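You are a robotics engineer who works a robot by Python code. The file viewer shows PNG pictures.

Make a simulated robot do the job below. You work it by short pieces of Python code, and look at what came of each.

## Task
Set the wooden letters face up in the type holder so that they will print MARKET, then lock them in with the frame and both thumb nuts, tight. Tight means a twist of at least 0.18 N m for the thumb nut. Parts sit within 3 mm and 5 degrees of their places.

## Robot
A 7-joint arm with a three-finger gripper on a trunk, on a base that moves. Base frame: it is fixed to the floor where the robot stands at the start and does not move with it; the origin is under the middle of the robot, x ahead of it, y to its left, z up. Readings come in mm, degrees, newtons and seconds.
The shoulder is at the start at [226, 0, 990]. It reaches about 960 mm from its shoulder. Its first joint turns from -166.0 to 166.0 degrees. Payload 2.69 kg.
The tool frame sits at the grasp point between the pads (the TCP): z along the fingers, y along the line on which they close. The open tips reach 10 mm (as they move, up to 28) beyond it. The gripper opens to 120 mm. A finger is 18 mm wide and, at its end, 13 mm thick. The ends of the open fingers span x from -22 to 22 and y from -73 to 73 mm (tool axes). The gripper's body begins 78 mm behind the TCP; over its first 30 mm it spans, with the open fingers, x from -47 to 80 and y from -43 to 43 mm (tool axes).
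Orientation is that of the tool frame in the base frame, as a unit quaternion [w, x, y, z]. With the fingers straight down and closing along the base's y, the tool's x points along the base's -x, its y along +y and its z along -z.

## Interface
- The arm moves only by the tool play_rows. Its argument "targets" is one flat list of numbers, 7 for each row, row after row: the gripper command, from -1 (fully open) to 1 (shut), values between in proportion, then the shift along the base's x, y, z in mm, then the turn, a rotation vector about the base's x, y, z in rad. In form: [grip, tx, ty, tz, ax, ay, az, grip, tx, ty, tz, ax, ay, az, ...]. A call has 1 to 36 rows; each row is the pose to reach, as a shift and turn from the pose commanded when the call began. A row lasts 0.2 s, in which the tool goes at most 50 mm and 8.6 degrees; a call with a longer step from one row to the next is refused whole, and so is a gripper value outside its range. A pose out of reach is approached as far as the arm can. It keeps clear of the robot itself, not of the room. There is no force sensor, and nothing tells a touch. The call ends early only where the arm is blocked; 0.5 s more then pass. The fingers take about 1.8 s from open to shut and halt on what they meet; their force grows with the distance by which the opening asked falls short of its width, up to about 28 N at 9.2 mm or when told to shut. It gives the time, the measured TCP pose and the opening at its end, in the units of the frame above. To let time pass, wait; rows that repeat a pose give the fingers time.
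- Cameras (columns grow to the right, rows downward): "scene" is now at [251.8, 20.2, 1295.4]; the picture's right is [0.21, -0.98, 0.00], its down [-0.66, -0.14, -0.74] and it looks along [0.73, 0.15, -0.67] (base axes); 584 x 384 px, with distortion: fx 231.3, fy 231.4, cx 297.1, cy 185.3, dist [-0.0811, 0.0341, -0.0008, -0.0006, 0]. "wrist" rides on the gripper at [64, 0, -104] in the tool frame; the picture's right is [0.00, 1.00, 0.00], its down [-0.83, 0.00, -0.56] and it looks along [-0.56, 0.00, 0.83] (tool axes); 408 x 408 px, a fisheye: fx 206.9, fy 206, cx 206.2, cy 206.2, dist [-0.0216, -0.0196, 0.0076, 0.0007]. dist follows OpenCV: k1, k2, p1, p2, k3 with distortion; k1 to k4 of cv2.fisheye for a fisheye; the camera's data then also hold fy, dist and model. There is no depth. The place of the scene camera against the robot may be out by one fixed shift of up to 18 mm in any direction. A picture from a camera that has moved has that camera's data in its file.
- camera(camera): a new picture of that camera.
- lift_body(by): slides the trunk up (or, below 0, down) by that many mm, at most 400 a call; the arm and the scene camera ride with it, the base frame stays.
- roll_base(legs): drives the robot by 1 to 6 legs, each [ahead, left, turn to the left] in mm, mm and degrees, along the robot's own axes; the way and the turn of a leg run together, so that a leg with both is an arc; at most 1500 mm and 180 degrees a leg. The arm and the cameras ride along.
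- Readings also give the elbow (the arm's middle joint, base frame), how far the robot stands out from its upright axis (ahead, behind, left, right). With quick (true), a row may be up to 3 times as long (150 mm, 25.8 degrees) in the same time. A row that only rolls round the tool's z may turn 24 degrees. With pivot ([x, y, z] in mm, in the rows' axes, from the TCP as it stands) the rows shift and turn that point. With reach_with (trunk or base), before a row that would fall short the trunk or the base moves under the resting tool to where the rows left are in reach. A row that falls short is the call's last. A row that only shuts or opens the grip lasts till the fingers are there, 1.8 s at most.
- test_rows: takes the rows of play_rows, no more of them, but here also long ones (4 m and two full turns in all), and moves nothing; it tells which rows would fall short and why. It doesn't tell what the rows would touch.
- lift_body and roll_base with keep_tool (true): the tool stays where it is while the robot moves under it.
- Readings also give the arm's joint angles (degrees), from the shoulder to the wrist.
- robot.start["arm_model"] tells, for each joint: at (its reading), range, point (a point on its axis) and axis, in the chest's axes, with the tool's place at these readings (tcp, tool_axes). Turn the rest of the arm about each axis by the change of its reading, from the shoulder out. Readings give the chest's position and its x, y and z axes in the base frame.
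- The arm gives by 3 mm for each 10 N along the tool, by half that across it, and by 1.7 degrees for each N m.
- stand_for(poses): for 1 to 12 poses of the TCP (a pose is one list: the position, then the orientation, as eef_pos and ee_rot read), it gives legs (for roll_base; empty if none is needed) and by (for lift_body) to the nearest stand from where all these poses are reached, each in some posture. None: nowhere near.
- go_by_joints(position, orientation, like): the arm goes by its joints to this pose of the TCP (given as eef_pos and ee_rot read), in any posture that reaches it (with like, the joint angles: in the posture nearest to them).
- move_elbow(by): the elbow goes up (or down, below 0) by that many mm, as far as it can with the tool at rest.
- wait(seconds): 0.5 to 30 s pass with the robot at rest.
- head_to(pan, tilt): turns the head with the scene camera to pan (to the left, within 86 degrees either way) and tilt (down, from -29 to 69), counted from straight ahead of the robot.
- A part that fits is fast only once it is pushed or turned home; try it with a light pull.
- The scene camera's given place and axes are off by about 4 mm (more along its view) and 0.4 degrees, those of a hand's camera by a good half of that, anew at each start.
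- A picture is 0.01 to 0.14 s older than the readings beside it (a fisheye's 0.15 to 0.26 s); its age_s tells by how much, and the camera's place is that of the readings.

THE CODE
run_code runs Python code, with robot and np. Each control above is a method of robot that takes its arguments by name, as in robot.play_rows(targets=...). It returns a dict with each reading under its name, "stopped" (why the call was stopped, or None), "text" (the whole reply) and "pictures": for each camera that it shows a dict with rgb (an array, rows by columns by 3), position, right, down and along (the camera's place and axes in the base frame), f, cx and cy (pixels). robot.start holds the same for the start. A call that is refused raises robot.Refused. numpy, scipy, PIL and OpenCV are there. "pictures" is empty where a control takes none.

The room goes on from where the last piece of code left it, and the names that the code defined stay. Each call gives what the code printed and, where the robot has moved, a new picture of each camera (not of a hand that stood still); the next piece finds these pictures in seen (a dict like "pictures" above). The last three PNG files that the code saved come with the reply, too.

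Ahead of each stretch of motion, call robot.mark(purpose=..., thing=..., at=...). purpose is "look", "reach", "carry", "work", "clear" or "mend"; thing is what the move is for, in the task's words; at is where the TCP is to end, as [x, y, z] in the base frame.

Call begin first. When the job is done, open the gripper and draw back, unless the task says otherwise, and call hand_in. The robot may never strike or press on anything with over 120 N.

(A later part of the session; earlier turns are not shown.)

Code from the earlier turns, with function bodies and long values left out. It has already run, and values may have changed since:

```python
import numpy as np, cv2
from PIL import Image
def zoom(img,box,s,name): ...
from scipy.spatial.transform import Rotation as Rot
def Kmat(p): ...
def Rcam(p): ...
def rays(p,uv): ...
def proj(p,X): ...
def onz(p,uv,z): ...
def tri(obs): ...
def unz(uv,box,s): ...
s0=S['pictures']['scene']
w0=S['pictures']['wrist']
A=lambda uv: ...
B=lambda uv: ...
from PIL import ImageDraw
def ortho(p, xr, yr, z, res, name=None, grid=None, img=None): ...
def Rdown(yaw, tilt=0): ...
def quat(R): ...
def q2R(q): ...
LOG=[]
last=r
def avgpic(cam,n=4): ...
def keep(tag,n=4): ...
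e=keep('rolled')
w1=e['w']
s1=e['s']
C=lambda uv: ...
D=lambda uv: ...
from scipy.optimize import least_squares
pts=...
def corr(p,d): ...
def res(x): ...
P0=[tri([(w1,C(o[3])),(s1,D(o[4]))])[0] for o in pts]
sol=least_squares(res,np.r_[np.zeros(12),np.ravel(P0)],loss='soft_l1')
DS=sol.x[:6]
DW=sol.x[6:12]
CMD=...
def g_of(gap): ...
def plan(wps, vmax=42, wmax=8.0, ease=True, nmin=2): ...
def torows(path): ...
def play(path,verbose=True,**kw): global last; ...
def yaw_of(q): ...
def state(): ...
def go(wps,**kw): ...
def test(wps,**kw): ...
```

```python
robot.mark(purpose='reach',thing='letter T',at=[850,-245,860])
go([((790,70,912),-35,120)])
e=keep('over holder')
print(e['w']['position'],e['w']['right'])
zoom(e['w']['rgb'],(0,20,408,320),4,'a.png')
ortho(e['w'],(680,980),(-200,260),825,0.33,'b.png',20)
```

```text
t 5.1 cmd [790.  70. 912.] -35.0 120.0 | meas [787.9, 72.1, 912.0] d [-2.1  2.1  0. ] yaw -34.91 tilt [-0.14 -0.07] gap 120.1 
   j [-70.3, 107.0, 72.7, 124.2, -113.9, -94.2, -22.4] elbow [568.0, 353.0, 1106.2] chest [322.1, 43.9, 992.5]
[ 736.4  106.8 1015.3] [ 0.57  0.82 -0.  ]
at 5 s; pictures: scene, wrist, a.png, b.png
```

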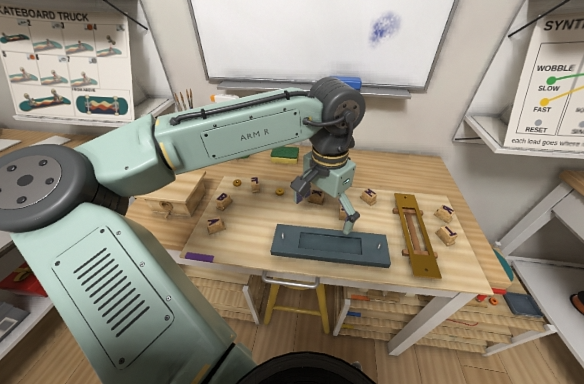

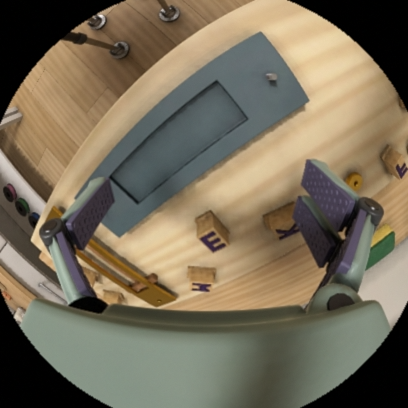

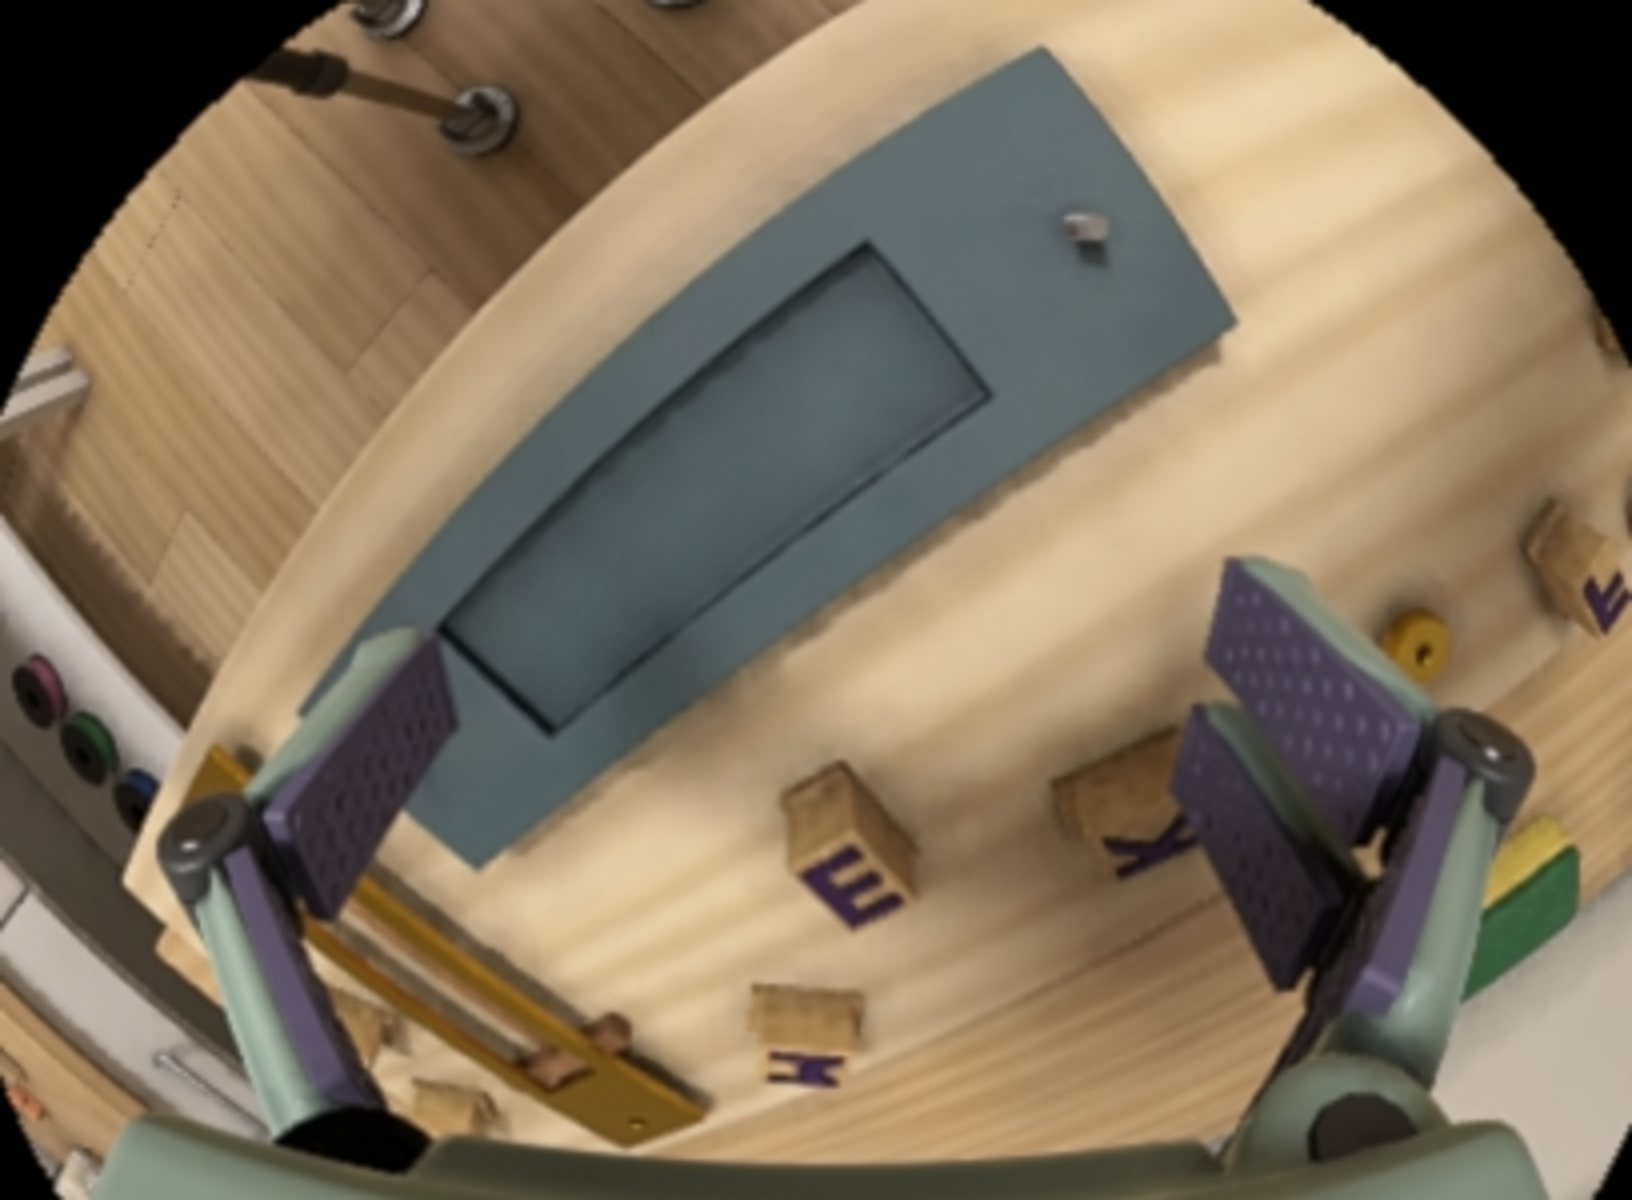

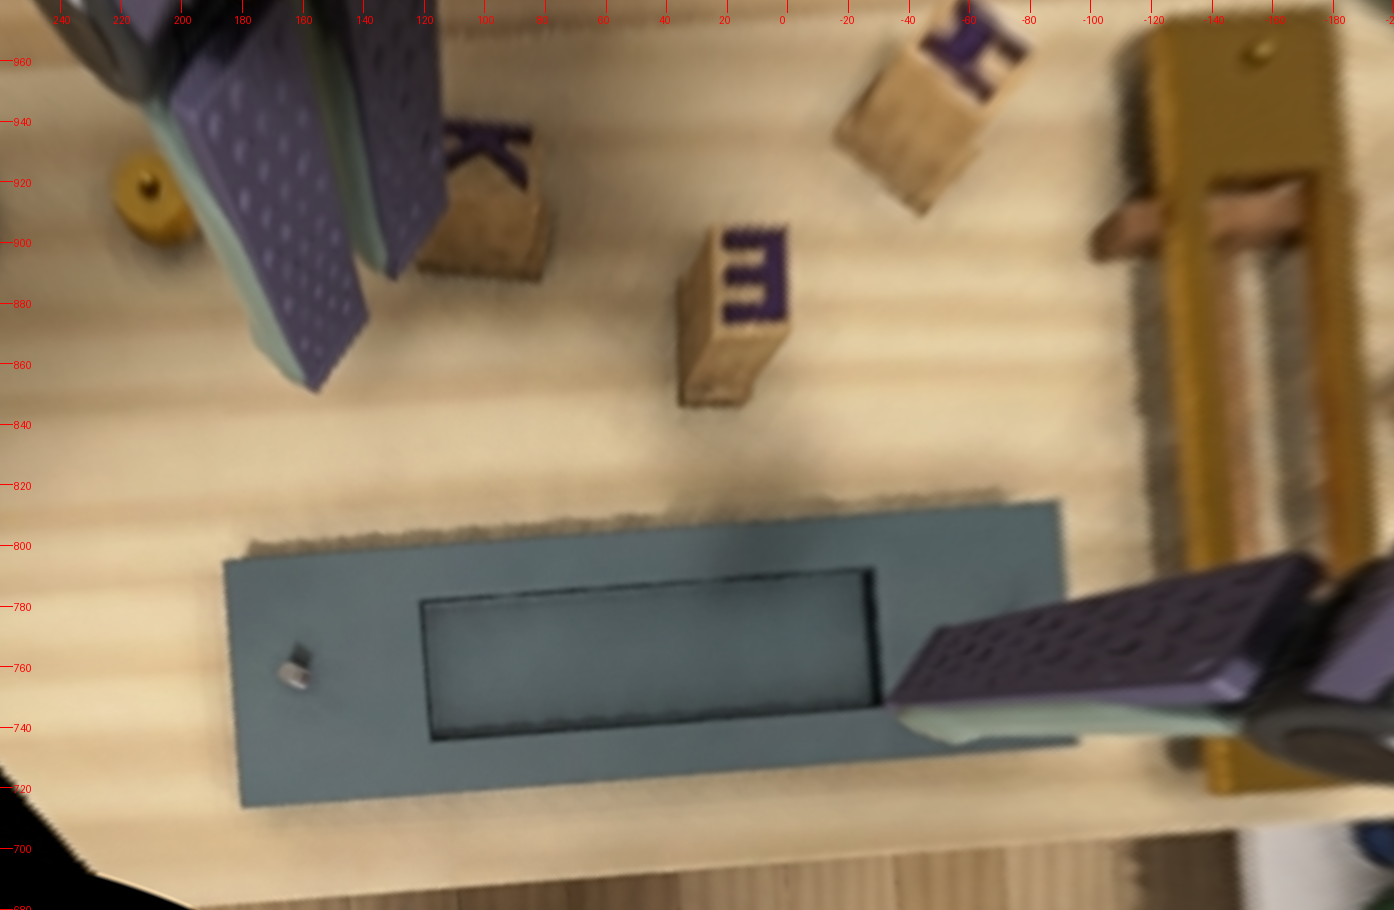

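```python
go([((849,-241,895),-61.5,56)])
e=keep('above T')
print(e['w']['position'],e['w']['right'])
zoom(e['w']['rgb'],(86,60,326,300),6,'a.png')
ortho(e['w'],(700,980),(-320,-80),838,0.25,'b.png',20)
```

```text
t 7.7 cmd [ 849. -241.  895.] -61.5 56.0 | meas [849.8, -244.5, 894.8] d [ 0.8 -3.5 -0.2] yaw -61.44 tilt [ 0.2  -0.12] gap 61.6 
   j [-16.0, 107.6, 85.2, 95.9, -108.0, -92.5, -19.5] elbow [761.6, 106.4, 1101.4] chest [320.7, 45.1, 990.6]
[ 820.6 -188.8  998.5] [ 0.88  0.48 -0.  ]
at 8 s; pictures: scene, wrist, a.png, b.png
```

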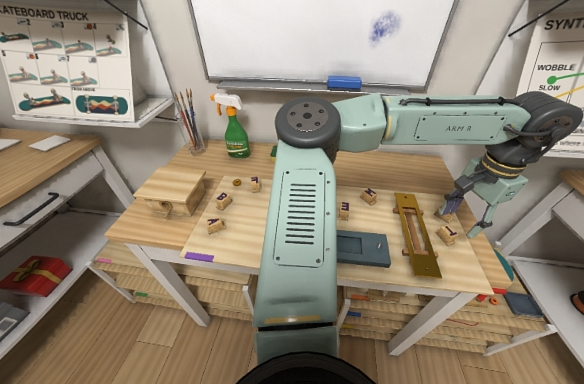

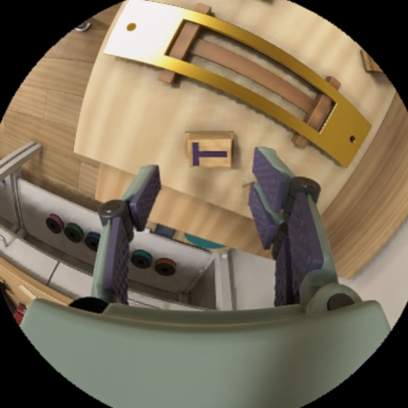

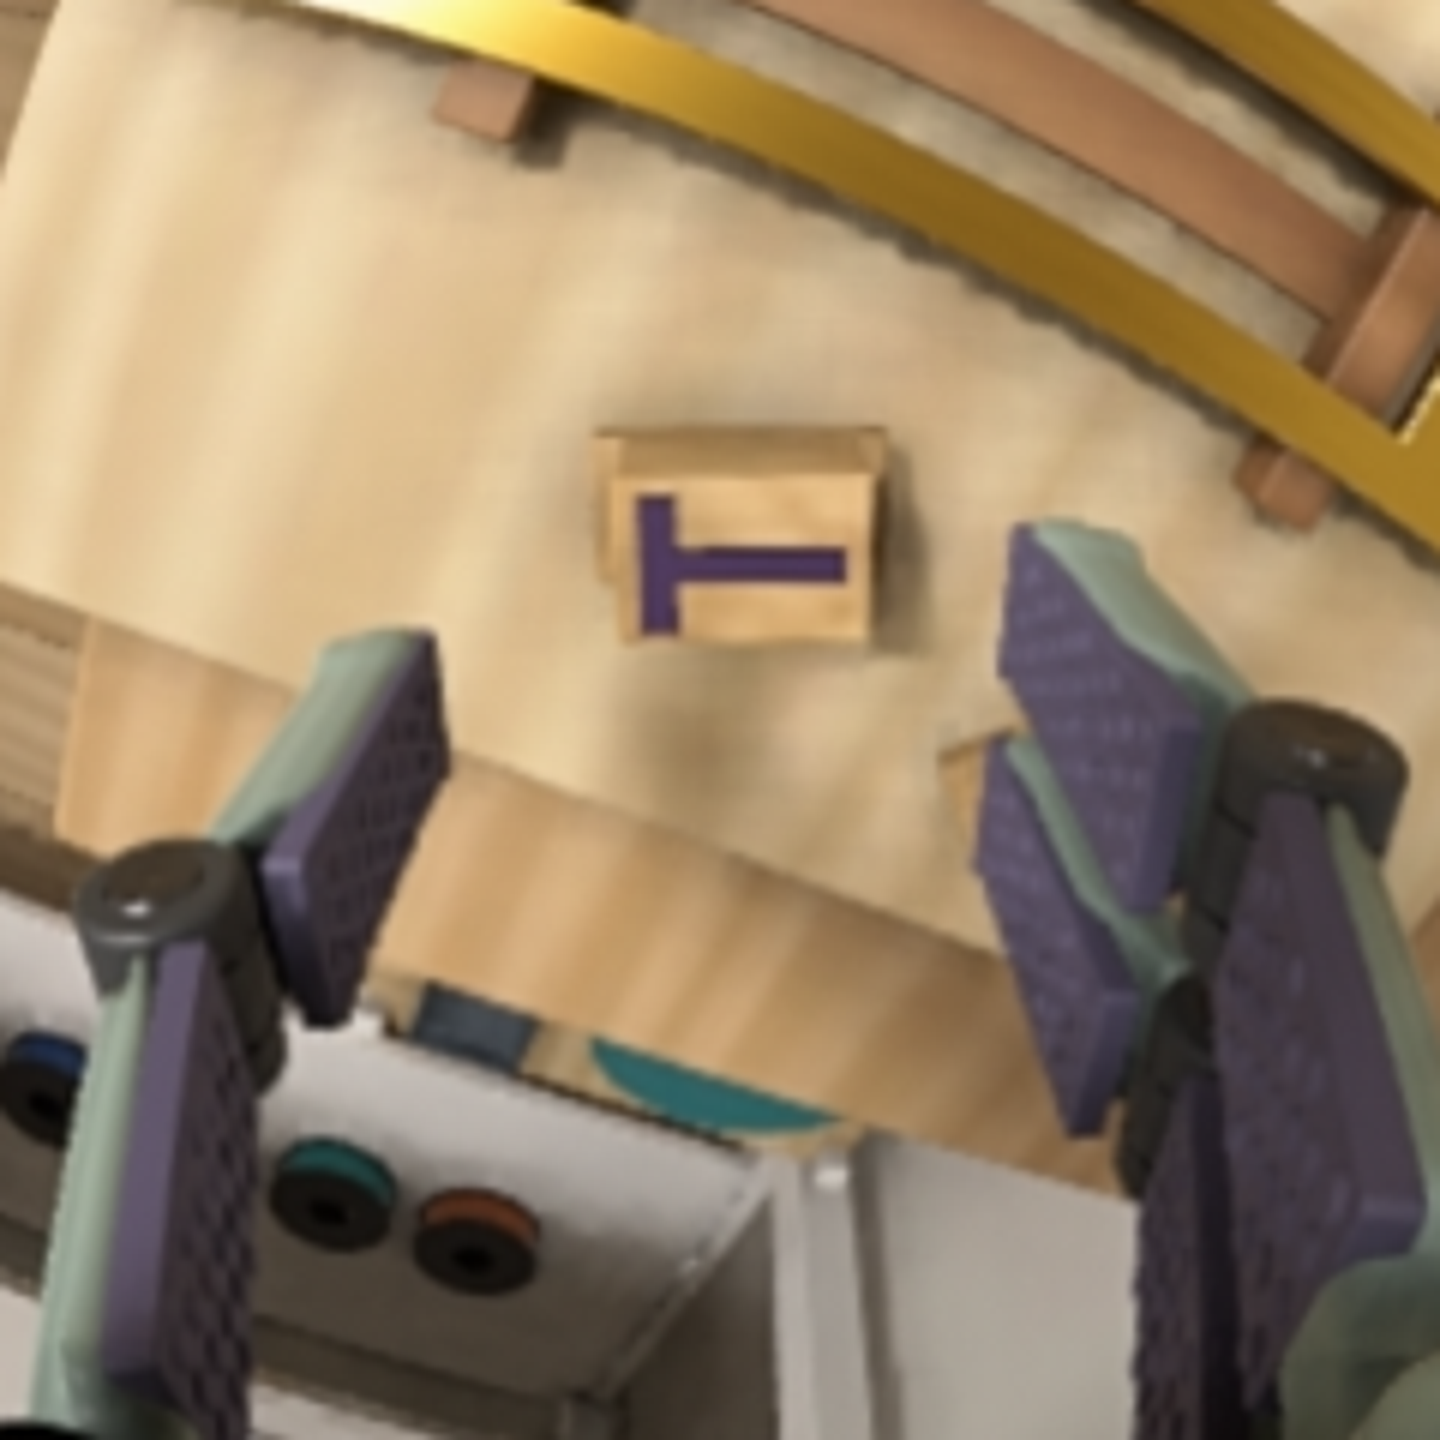

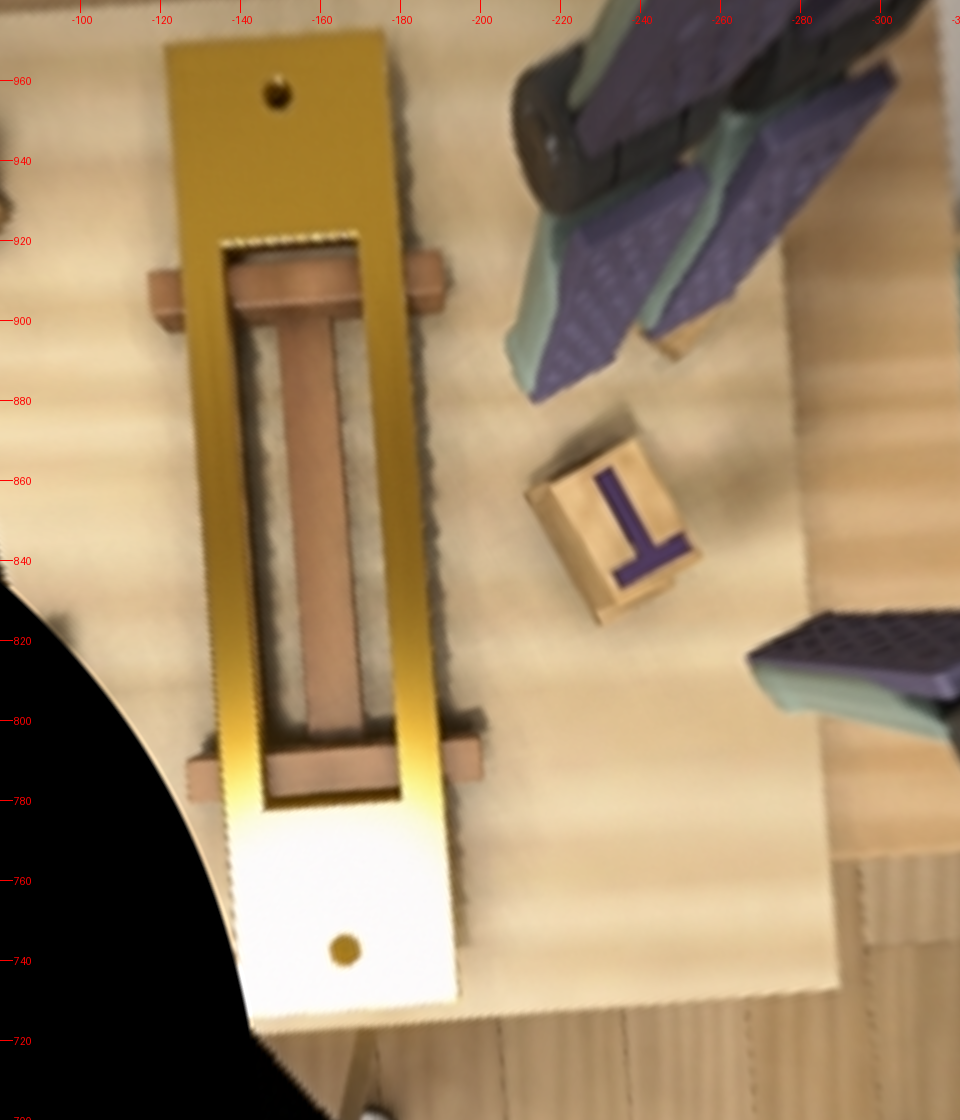

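```python
last=robot.wait(seconds=0.5);state();print(last['text'])
for i in range(3):
    p=robot.camera(camera='wrist')['pictures']['wrist'];print(p['position'],repr(np.round(p['right'],4).tolist()),repr(np.round(p['along'],4).tolist()),p['age_s'])
for e in LOG:
    R=Rcam(e['w']); Rt=q2R(e['q']/np.linalg.norm(e['q']))
    print(e['tag'],Rt.T@(e['w']['position']-e['pos']),np.round(Rt.T@R,4).tolist())
```

```text
t 8.2 cmd [ 849. -241.  895.] -61.5 56.0 | meas [849.9, -244.3, 894.7] d [ 0.9 -3.3 -0.3] yaw -61.44 tilt [ 0.24 -0.27] gap 56.4 
   j [-16.1, 107.6, 85.2, 96.0, -107.9, -92.5, -19.6] elbow [761.6, 106.4, 1101.4] chest [320.7, 45.1, 990.6]
t: 8.2
eef_pos: [849.9, -244.3, 894.7]
ee_rot: [0.003, 0.511, 0.86, -0.001]
finger_gap: 56.4
joint angles: [-16.1, 107.6, 85.2, 96.0, -107.9, -92.5, -19.6]
elbow: [761.6, 106.4, 1101.4]
trunk travel left (down, up): [-567.0, 46.0]
robot x, y, heading: [198.8, 45.1, 0.0]
stands out: [705.0, 306.0, 306.0, 338.0]
chest position: [320.7, 45.1, 990.6]
chest axes: [[1.0, 0.0017, 0.0], [-0.0017, 1.0, 0.0], [0.0, 0.0, 1.0]]
head pan, tilt: [11.9, 42.0]
[ 819.4 -186.6  998.3] [0.8752, 0.4838, 0.0009] [0.2717, -0.4897, -0.8285] 0.179
[ 819.4 -186.6  998.3] [0.8752, 0.4838, 0.0009] [0.2717, -0.4897, -0.8285] 0.179
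[ 819.4 -186.6  998.3] [0.8752, 0.4838, 0.0009] [0.2717, -0.4897, -0.8285] 0.179
start [  63.49   -2.31 -103.12] [[0.0039, -0.8313, -0.5558], [1.0, 0.0032, 0.0022], [0.0001, -0.5558, 0.8313]]
rolled [  62.69   -0.48 -103.82] [[0.005, -0.8318, -0.555], [1.0, 0.0032, 0.0042], [-0.0016, -0.555, 0.8319]]
over holder [  62.23   -1.28 -103.22] [[0.0055, -0.8333, -0.5528], [1.0, 0.0039, 0.0043], [-0.0014, -0.5528, 0.8333]]
above T [  62.53    1.2  -103.91] [[0.0044, -0.8306, -0.557], [1.0, 0.0051, 0.0002], [0.0028, -0.5569, 0.8305]]
at 8 s; pictures: scene, wrist
```

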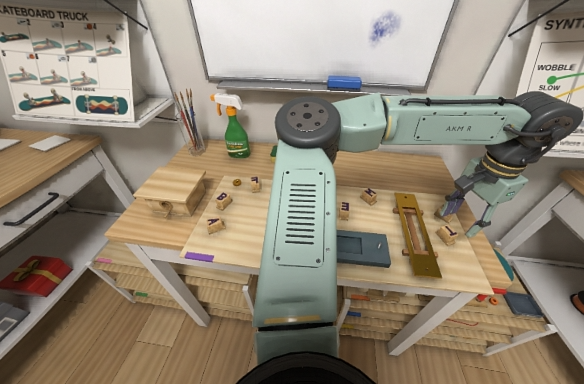

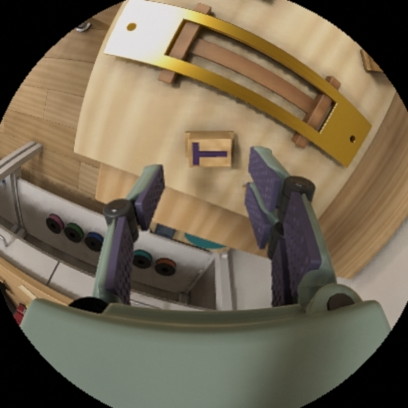

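```python
e0=LOG[-1]; e=keep('above T2',6)
g=lambda p:cv2.cvtColor(p['f32'],cv2.COLOR_RGB2GRAY)
for box in [(170,115,250,180),(100,10,200,70),(290,90,375,170)]:
    x0,y0,x1,y1=box
    W=np.eye(2,3,dtype=np.float32)
    cc,W=cv2.findTransformECC(g(e0['w'])[y0:y1,x0:x1],g(e['w'])[y0:y1,x0:x1],W,cv2.MOTION_TRANSLATION)
    print(W[:,2])
def zg(p,box,s,name,polys=None,grid=10,gain=1.0):
    x0,y0,x1,y1=box
    src=p['f32'] if 'f32' in p else p['rgb'].astype(np.float32)
    im=cv2.resize(src[y0:y1,x0:x1],None,fx=s,fy=s,interpolation=cv2.INTER_CUBIC)
    if gain!=1: im=255*(np.clip(im,0,255)/255)**(1/gain)
    I=Image.fromarray(np.clip(im,0,255).astype(np.uint8)); d=ImageDraw.Draw(I)
    if grid:
        for x in range(int(np.ceil(x0/grid))*grid,x1,grid):
            c=(x-x0+.5)*s-.5; d.line([(c,0),(c,8)],fill=(255,0,0)); d.text((c-8,9),str(x),fill=(255,0,0))
        for y in range(int(np.ceil(y0/grid))*grid,y1,grid):
            c=(y-y0+.5)*s-.5; d.line([(0,c),(8,c)],fill=(255,0,0)); d.text((10,c-5),str(y),fill=(255,0,0))
    for pl,col in (polys or []):
        q=(np.array(pl)-[x0,y0]+.5)*s-.5
        if len(q)==1: d.ellipse([q[0,0]-2,q[0,1]-2,q[0,0]+2,q[0,1]+2],fill=col)
        else: d.line([tuple(a) for a in q],fill=col,width=1)
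    I.save(name)
zg(e['w'],(140,115,290,240),10,'a.png')
zg(LOG[2]['w'],(180,200,250,300),12,'b.png')
```

```text
[ 0.07 -0.09]
[ 0.14 -0.1 ]
[ 0.09 -0.13]
at 8 s; pictures: a.png, b.png
```

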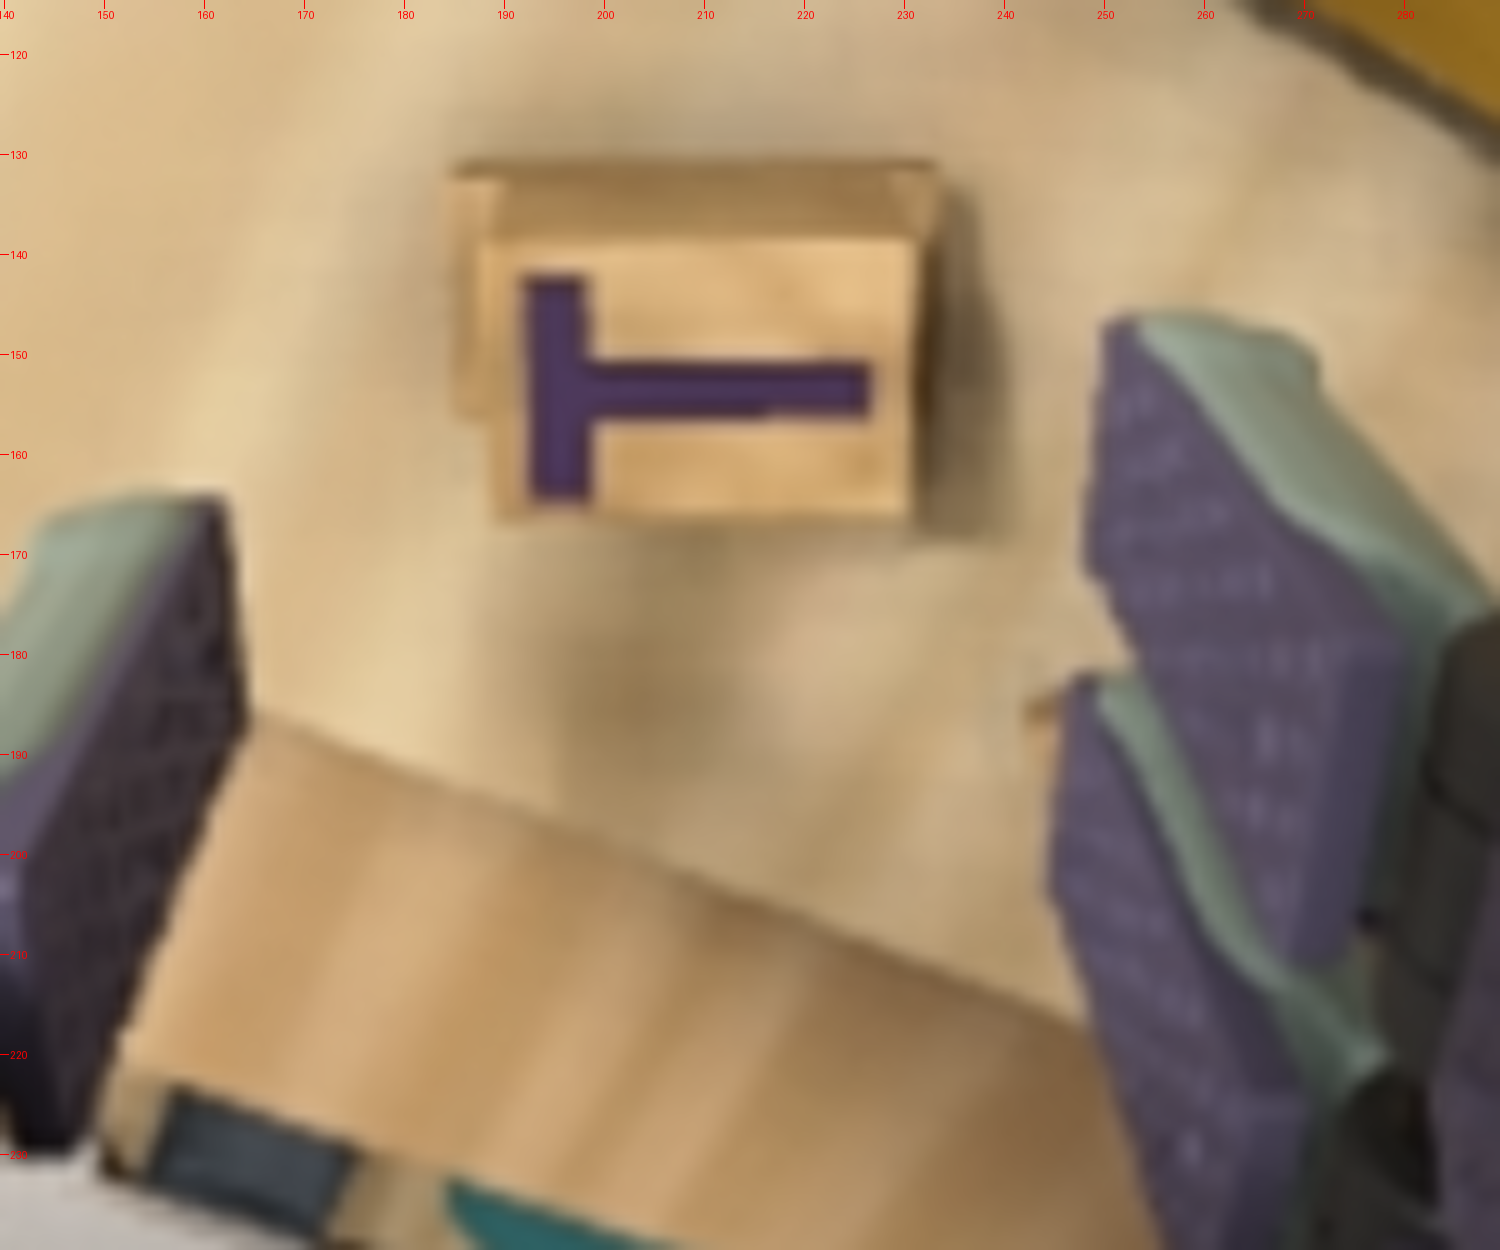

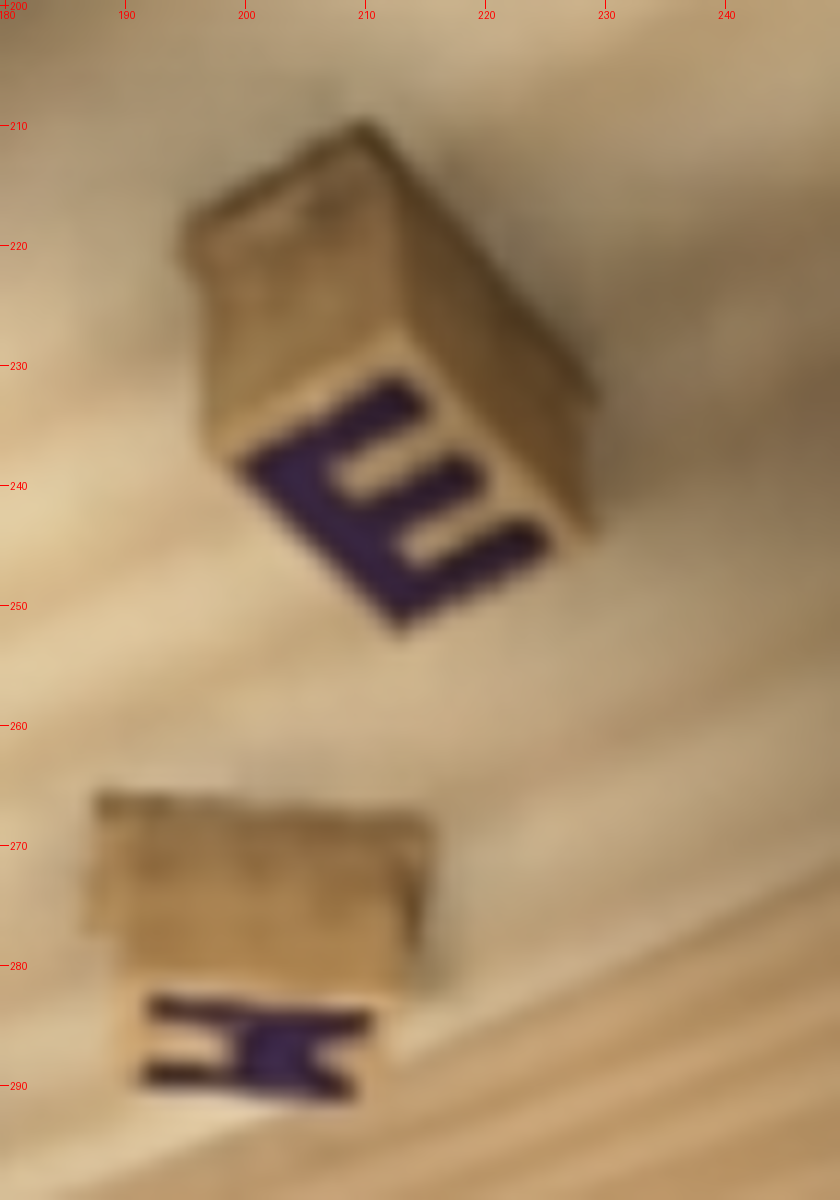

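```python
w2=LOG[2]['w'];w3=LOG[4]['w']
zg(w2,(170,20,320,150),10,'a.png',gain=1.4)
zg(w2,(65,130,185,245),10,'b.png',gain=1.4)
zg(w3,(95,0,385,175),5,'c.png')
```

```text
at 8 s; pictures: a.png, b.png, c.png
```

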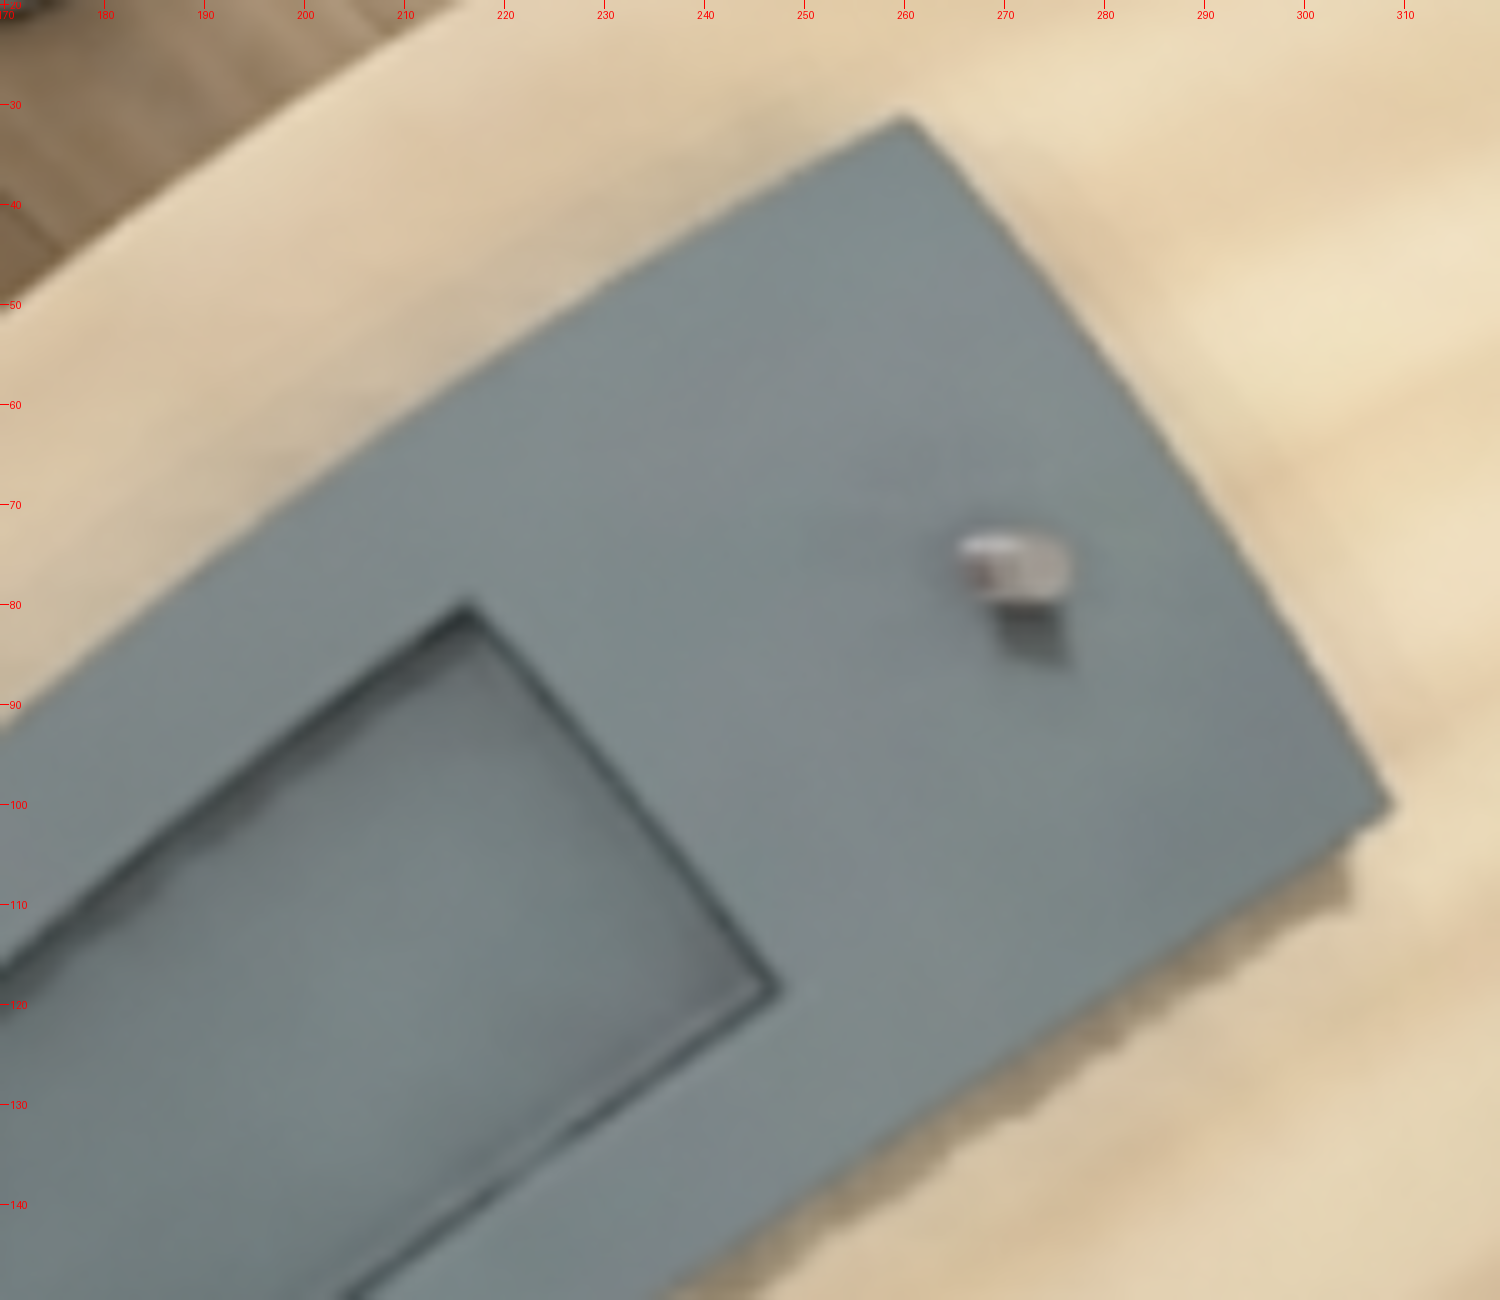

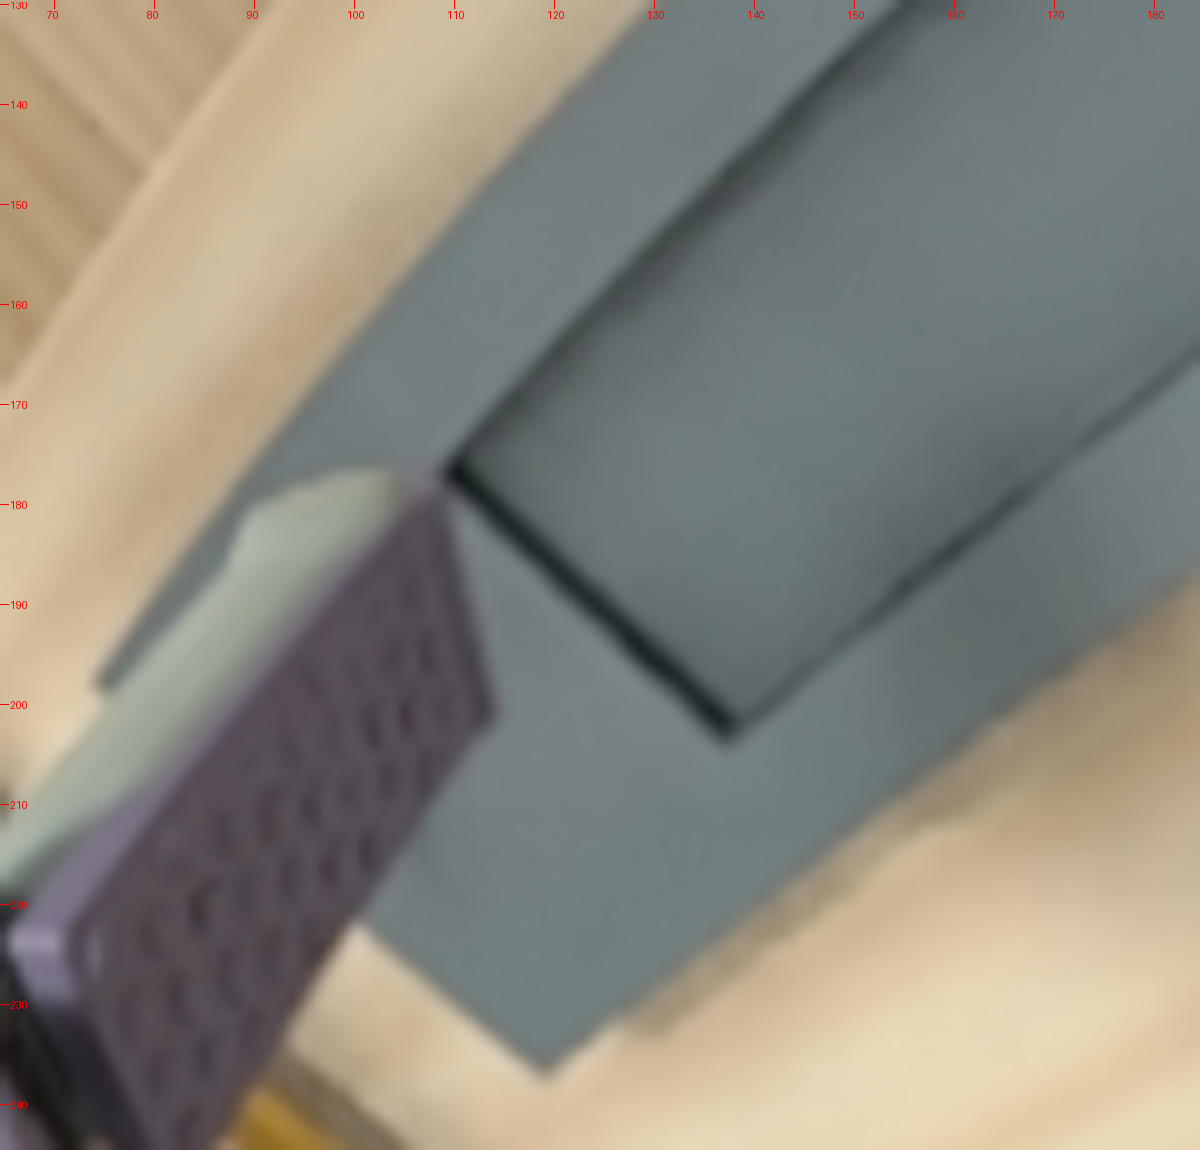

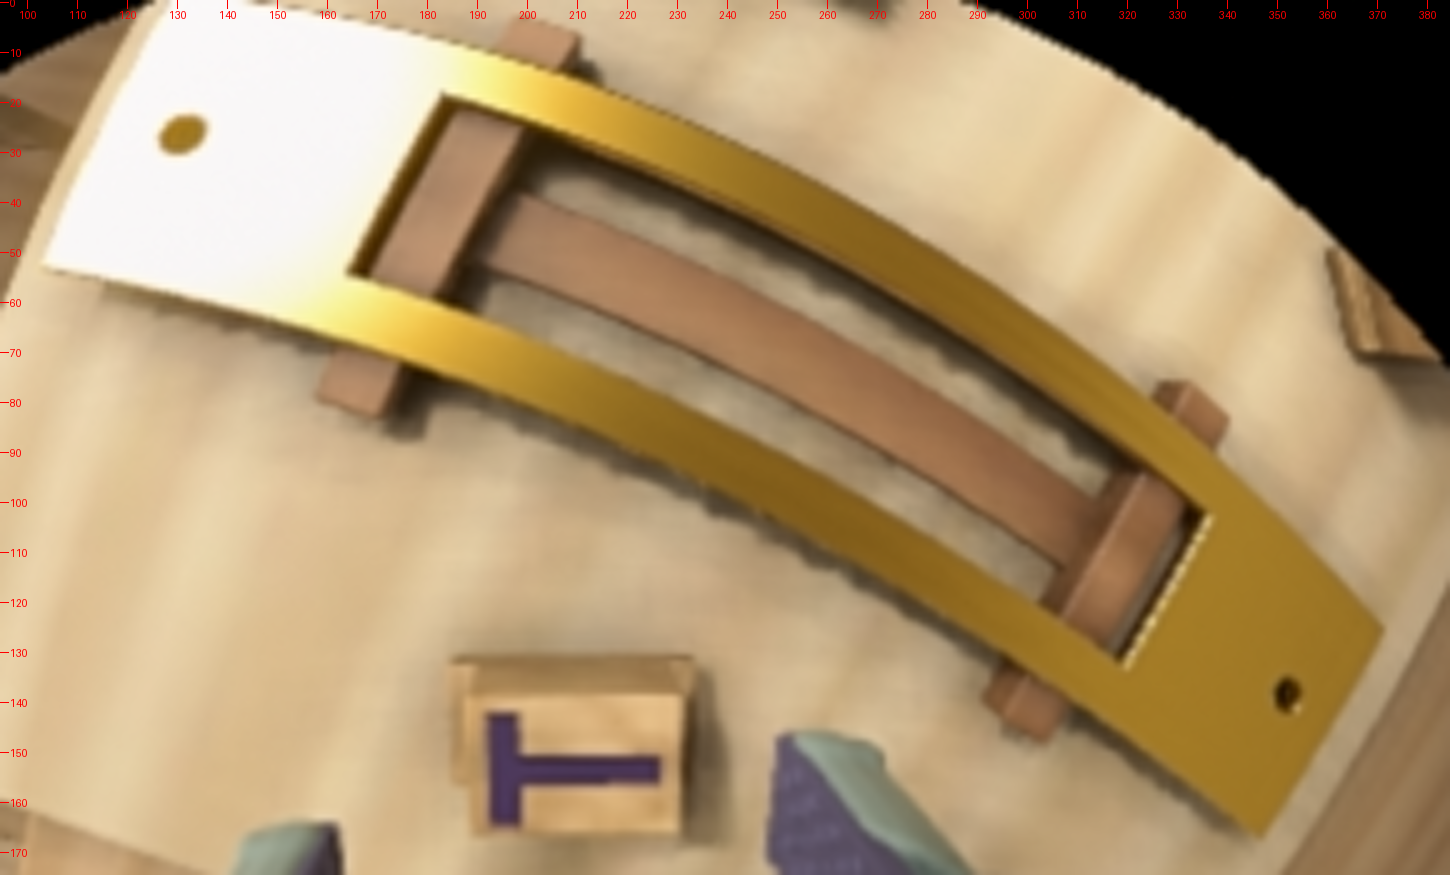

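```python
PAR=dict(zt=808,hx=764,hy=44,hyaw=4.0,HL=274,HW=80,HH=17,PL=149,PW=46,SS=113,SH=16,BL=34,BW=24,BH=28,FL=42,FH=6,GH=2,
 fx=848,fy=-157,fyaw=4.3,fz=826,fL=256,fW=58,wL=148,wW=35,
 Tx=847,Ty=-238,Ta=-151.5,Ex=880,Ey=17,Ea=0,Mx=945,My=-50,Ma=52,Kx=912,Ky=98,Ka=87,Rx=925,Ry=-257,Ra=42,Ax=755,Ay=338,Aa=-45,Bx=842,By=355,Ba=160,Fx=930,Fy=290,Fa=25,
 n1x=933,n1y=353,n2x=921,n2y=210,nH=8)
def loc(x,y,a,u,v,z):
    c,s=np.cos(np.radians(a)),np.sin(np.radians(a)); return np.array([x+c*u-s*v,y+s*u+c*v,z])
def hold(P,u,v,z=0): return loc(P['hx'],P['hy'],P['hyaw'],u,v,P['zt']+P['HH']+z)
def blk(P,L,u,v,z): return loc(P[L+'x'],P[L+'y'],P[L+'a'],u,v,P['zt']+z)
def frm(P,u,v,z=0): return loc(P['fx'],P['fy'],P['fyaw'],u,v,P['fz']+z)
HC=lambda i,j:(lambda P:hold(P,i*P['HW']/2,j*P['HL']/2))
HB=lambda i,j:(lambda P:hold(P,i*P['HW']/2,j*P['HL']/2,-P['HH']))
PC=lambda i,j:(lambda P:hold(P,i*P['PW']/2,j*P['PL']/2))
ST=lambda j:(lambda P:hold(P,0,j*P['SS'],P['SH']))
BT=lambda L,i,j:(lambda P:blk(P,L,i*P['BL']/2,j*P['BW']/2,P['BH']))
BB=lambda L,i,j:(lambda P:blk(P,L,i*P['FL']/2,j*P['BW']/2,0))
BF=lambda L,i,j:(lambda P:blk(P,L,i*P['FL']/2,j*P['BW']/2,P['FH']))
BG=lambda L:(lambda P:blk(P,L,0,0,P['BH']+P['GH']))
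FC=lambda i,j:(lambda P:frm(P,i*P['fL']/2,j*P['fW']/2))
WC=lambda i,j:(lambda P:frm(P,i*P['wL']/2,j*P['wW']/2))
FHo=lambda i:(lambda P:frm(P,i*P['SS'],0))
NT=lambda k:(lambda P:np.array([P['n%dx'%k],P['n%dy'%k],P['zt']+P['nH']]))
VIEWS=dict(w0=w0,w1=w1,w2=w2,w3=w3,s0=s0,s1=s1)
OBS=[]
def ob(v,sig,*items,f=lambda uv:np.array(uv,float)):
    for fn,uv in items: OBS.append((v,fn,f(uv),sig))
ob('w2',.3,(HC(-1,1),(260,30.7)),(HC(1,1),(309.2,100)),(HC(1,-1),(119,237.5)),(HC(-1,-1),(73.8,198.3)),(PC(-1,1),(216.3,79)),(PC(1,1),(248.3,118.4)),(PC(1,-1),(137.3,204.3)),(PC(-1,-1),(108,176.2)),(ST(1),(273.5,76.3)),
 (BB('E',-1,1),(209.7,209.3)),(BB('E',-1,-1),(194.5,217.3)),(BB('E',1,1),(229.5,232.3)),(BT('E',-1,1),(212.8,227)),(BT('E',-1,-1),(196.3,236.5)),(BT('E',1,1),(229.3,244.5)),
 (BB('M',-1,1),(187.3,265.4)),(BB('M',1,1),(215.8,267.3)),(BT('M',-1,1),(189.5,280.3)),(BT('M',1,1),(212.7,282.3)))
ob('w2',.5,(FC(1,1),(176.1,297.1)),(FC(1,-1),(156.6,306.6)),(FHo(1),(158.9,300.6)),(FC(-1,1),(53.4,205.9)),(NT(2),(355.5,182.8)))
ob('w3',.3,(BT('T',1,-1),(188.5,138.6)),(BT('T',-1,-1),(231.3,138.3)),(BT('T',-1,1),(230.6,166.2)),(BT('T',1,1),(189,166.8)),(BB('T',1,-1),(184.7,130.8)),(BB('T',-1,-1),(233.2,130.3)),(BF('T',1,-1),(184.7,132.4)),(BF('T',1,1),(185,156.4)))
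ob('w3',.4,(FC(-1,-1),(103.2,52.6)),(FC(1,-1),(347,167.2)),(FC(1,1),(371.6,125.6)),(WC(-1,1),(183.2,18.2)),(WC(-1,-1),(163.8,54)),(WC(1,1),(337.4,102.6)),(WC(1,-1),(319.8,133.4)),(FHo(-1),(131.2,26.4)),(FHo(1),(352.2,138.8)))
ob('w1',.5,(NT(1),(1231,790)),(NT(2),(817,758)),(ST(1),(531,340)),(ST(-1),(110,450)),(HC(1,1),(652,433)),(HC(-1,1),(585,176)),(HC(1,-1),(138,529)),(HC(-1,-1),(75,357)),(HB(-1,1),(614,163)),(HB(1,1),(670,412)),(PC(1,1),(470,410)),(PC(1,-1),(203,472)),(PC(-1,-1),(165,363)),(PC(-1,1),(433,274)),(BG('B'),(1243,598)),(BG('F'),(1040,828)),(FHo(1),(182,800)),
 (BT('A',1,-1),(1092,303)),(BT('A',1,1),(1158,377)),(BT('A',-1,1),(1258,298)),(BT('A',-1,-1),(1195,222)),(BF('A',-1,-1),(1212,196)),(BF('A',-1,1),(1270,262)),f=C)
ob('w0',.6,(NT(1),(850,421)),(NT(2),(636,410)),(ST(1),(492,258)),(HC(1,1),(553,290)),(HC(-1,1),(521,178)),(HB(-1,1),(528,162)),(PC(1,1),(447,270)),(BG('B'),(866,371)),(BG('F'),(754,450)),(BG('A'),(848,266)),(BG('K'),(472,418)),(BG('E'),(350,372)),f=B)
ob('s1',.5,(NT(1),(235,104)),(NT(2),(450,151)),(ST(1),(463,363)),(ST(-1),(955,414)),(HC(1,1),(437,316)),(HC(-1,1),(403,455)),(HC(1,-1),(980,372)),(HC(-1,-1),(1003,517)),(HB(-1,1),(407,472)),(HB(-1,-1),(996,537)),(PC(1,1),(553,356)),(PC(1,-1),(857,388)),(PC(-1,-1),(860,468)),(PC(-1,1),(542,434)),
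 (FC(1,1),(1021,163)),(FC(1,-1),(1122,170)),(FC(-1,1),(1121,578)),(FC(-1,-1),(1259,584)),(FHo(1),(1077,182)),(FHo(-1),(1182,546)),
 (BG('A'),(116,305)),(BG('B'),(160,181)),(BG('F'),(323,98)),(BG('K'),(635,161)),(BG('E'),(777,231)),(BG('M'),(902,160)),(BG('R'),(1290,244)),(BG('T'),(1302,354)),f=D)
def BA(free=None,verbose=True):
    global DS,DW,DV
    keys=list(PAR); vs=list(VIEWS); x0=np.array([PAR[k] for k in keys],float); n=len(keys)
    def unpack(x):
        P=dict(zip(keys,x[:n])); ds=x[n:n+6];dw=x[n+6:n+12];dv=dict(zip(vs,x[n+12:].reshape(-1,6)))
        cams={v:corr(VIEWS[v],(ds if v[0]=='s' else dw)+dv[v]) for v in vs}
        return P,ds,dw,dv,cams
    def res(x):
        P,ds,dw,dv,cams=unpack(x)
        out=[(x[:n]-x0)/30,ds[:3]/12,ds[3:]/.4,dw[:3]/2,dw[3:]/.25]
        for v in vs: out+=[dv[v][:3]/.9,dv[v][3:]/.12]
        for v in vs:
            o=[q for q in OBS if q[0]==v]
            if o: out.append(((proj(cams[v],[q[1](P) for q in o])-[q[2] for q in o])/np.array([q[3] for q in o])[:,None]).ravel())
        return np.concatenate(out)
    sol=least_squares(res,np.r_[x0,np.zeros(12+6*len(vs))],loss='soft_l1',f_scale=1.5)
    P,DS,DW,DV,cams=unpack(sol.x); PAR.update(P)
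    sd=np.sqrt(np.diag(np.linalg.inv(sol.jac.T@sol.jac)))
    if verbose:
        print(' '.join('%s=%.1f(%.1f)'%(k,P[k],s) for k,s in zip(keys,sd)))
        print('DS',DS,'DW',DW,sd[n+6:n+12]); print({v:np.round(dv,2).tolist() for v,dv in DV.items()})
        for i,q in enumerate(OBS):
            r=proj(cams[q[0]],q[1](P))[0]-q[2]
            if np.abs(r).max()>2.2*q[3]: print('  out',i,q[0],q[2],r)
    return cams
cams=BA()
```

```text
zt=815.9(2.5) hx=765.1(2.0) hy=45.8(1.7) hyaw=4.7(0.2) HL=267.0(1.3) HW=78.4(0.5) HH=16.7(0.9) PL=144.9(0.8) PW=45.2(0.4) SS=111.5(0.6) SH=15.2(0.8) BL=32.9(0.3) BW=23.3(0.3) BH=28.1(0.4) FL=43.1(0.4) FH=5.5(1.0) GH=1.6(1.0) fx=849.3(2.2) fy=-156.3(1.9) fyaw=4.8(0.2) fz=830.6(2.4) fL=252.7(1.4) fW=56.5(0.6) wL=148.0(0.9) wW=35.9(0.4) Tx=847.2(2.2) Ty=-234.2(2.1) Ta=-150.3(0.4) Ex=875.1(2.4) Ey=20.7(2.0) Ea=1.7(0.6) Mx=942.5(2.8) My=-44.4(2.3) Ma=49.5(1.2) Kx=911.7(3.1) Ky=101.1(2.3) Ka=87.0(30.0) Rx=920.8(3.4) Ry=-248.1(2.8) Ra=42.0(30.0) Ax=755.8(2.3) Ay=335.3(2.1) Aa=-50.5(1.2) Bx=840.3(2.7) By=352.7(2.4) Ba=160.0(30.0) Fx=926.9(3.1) Fy=288.9(2.4) Fa=25.0(30.0) n1x=927.7(3.2) n1y=349.9(2.6) n2x=918.1(2.8) n2y=210.2(2.3) nH=9.1(1.5)
DS [11.17  4.95  3.75 -0.2  -0.34 -0.11] DW [-0.71  1.08  0.55 -0.23  0.02 -0.28] [1.78 1.88 1.93 0.15 0.14 0.17]
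{'w0': [0.31, 0.56, 0.2, -0.06, 0.08, -0.04], 'w1': [-0.43, 0.17, -1.17, 0.05, -0.13, 0.04], 'w2': [0.65, 0.03, -0.04, -0.05, 0.05, -0.13], 'w3': [-0.69, -0.56, 1.07, 0.0, -0.02, 0.05], 's0': [-0.0, -0.0, 0.0, -0.0, -0.0, 0.0], 's1': [0.05, 0.03, 0.02, -0.02, -0.03, -0.01]}
  out 8 w2 [273.5  76.3] [-0.15 -1.05]
  out 10 w2 [194.5 217.3] [-0.15  1.07]
  out 11 w2 [229.5 232.3] [ 0.01 -0.69]
  out 19 w2 [176.1 297.1] [0.47 2.22]
at 8 s; pictures: none, as the robot has not moved
```

```python
# nominal wrist camera in the tool frame
Rn=np.mean([q2R(e['q']/np.linalg.norm(e['q'])).T@Rcam(e['w']) for e in LOG],0); U,_,Vt=np.linalg.svd(Rn); Rn=U@Vt
tn=np.mean([q2R(e['q']/np.linalg.norm(e['q'])).T@(e['w']['position']-e['pos']) for e in LOG],0)
print(np.round(Rn,4).tolist(),tn)
def toolcam(t,R):
    p={k:w0[k] for k in('f','fy','cx','cy','dist','model')}; p['position']=np.array(t,float); p['right'],p['down'],p['along']=R.T; return p
tc=corr(toolcam([64,0,-104],Rn),np.r_[0,0,0,DW[3:]])
def fitfing(gap,obs):
    def res(x):
        p=dict(tc);p['position']=np.array([x[0],x[1],-104.])
        return np.concatenate([proj(p,[a*x[3],s*gap/2,x[2]])[0]-uv for a,s,uv in obs])
    s=least_squares(res,[64,0,25,1]);print(gap,'cam x,y',s.x[:2],'tip z',s.x[2],'xscale',s.x[3],s.fun)
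fitfing(56.4,[(9,-1,(162,164)),(-9,-1,(164.4,186.5)),(22,1,(249.8,146.6)),(4,1,(247.8,171.5)),(-4,1,(245.8,182.5)),(-22,1,(244.4,203))])
zg(w2,(280,145,375,275),10,'a.png',gain=1.4)
zg(w3,(230,135,320,260),10,'b.png',gain=1.4)
```

```text
[[0.0051, -0.8318, -0.5551], [1.0, 0.0042, 0.0028], [0.0, -0.5551, 0.8318]] [  63.11   -0.39 -103.62]
56.4 cam x,y [59.26  0.53] tip z 20.250920929963907 xscale 0.9673634286647125 [ 0.08  0.05 -0.09  0.64  0.24  0.15 -0.25 -0.05  0.59 -0.8  -0.61  0.  ]
at 8 s; pictures: a.png, b.png
```

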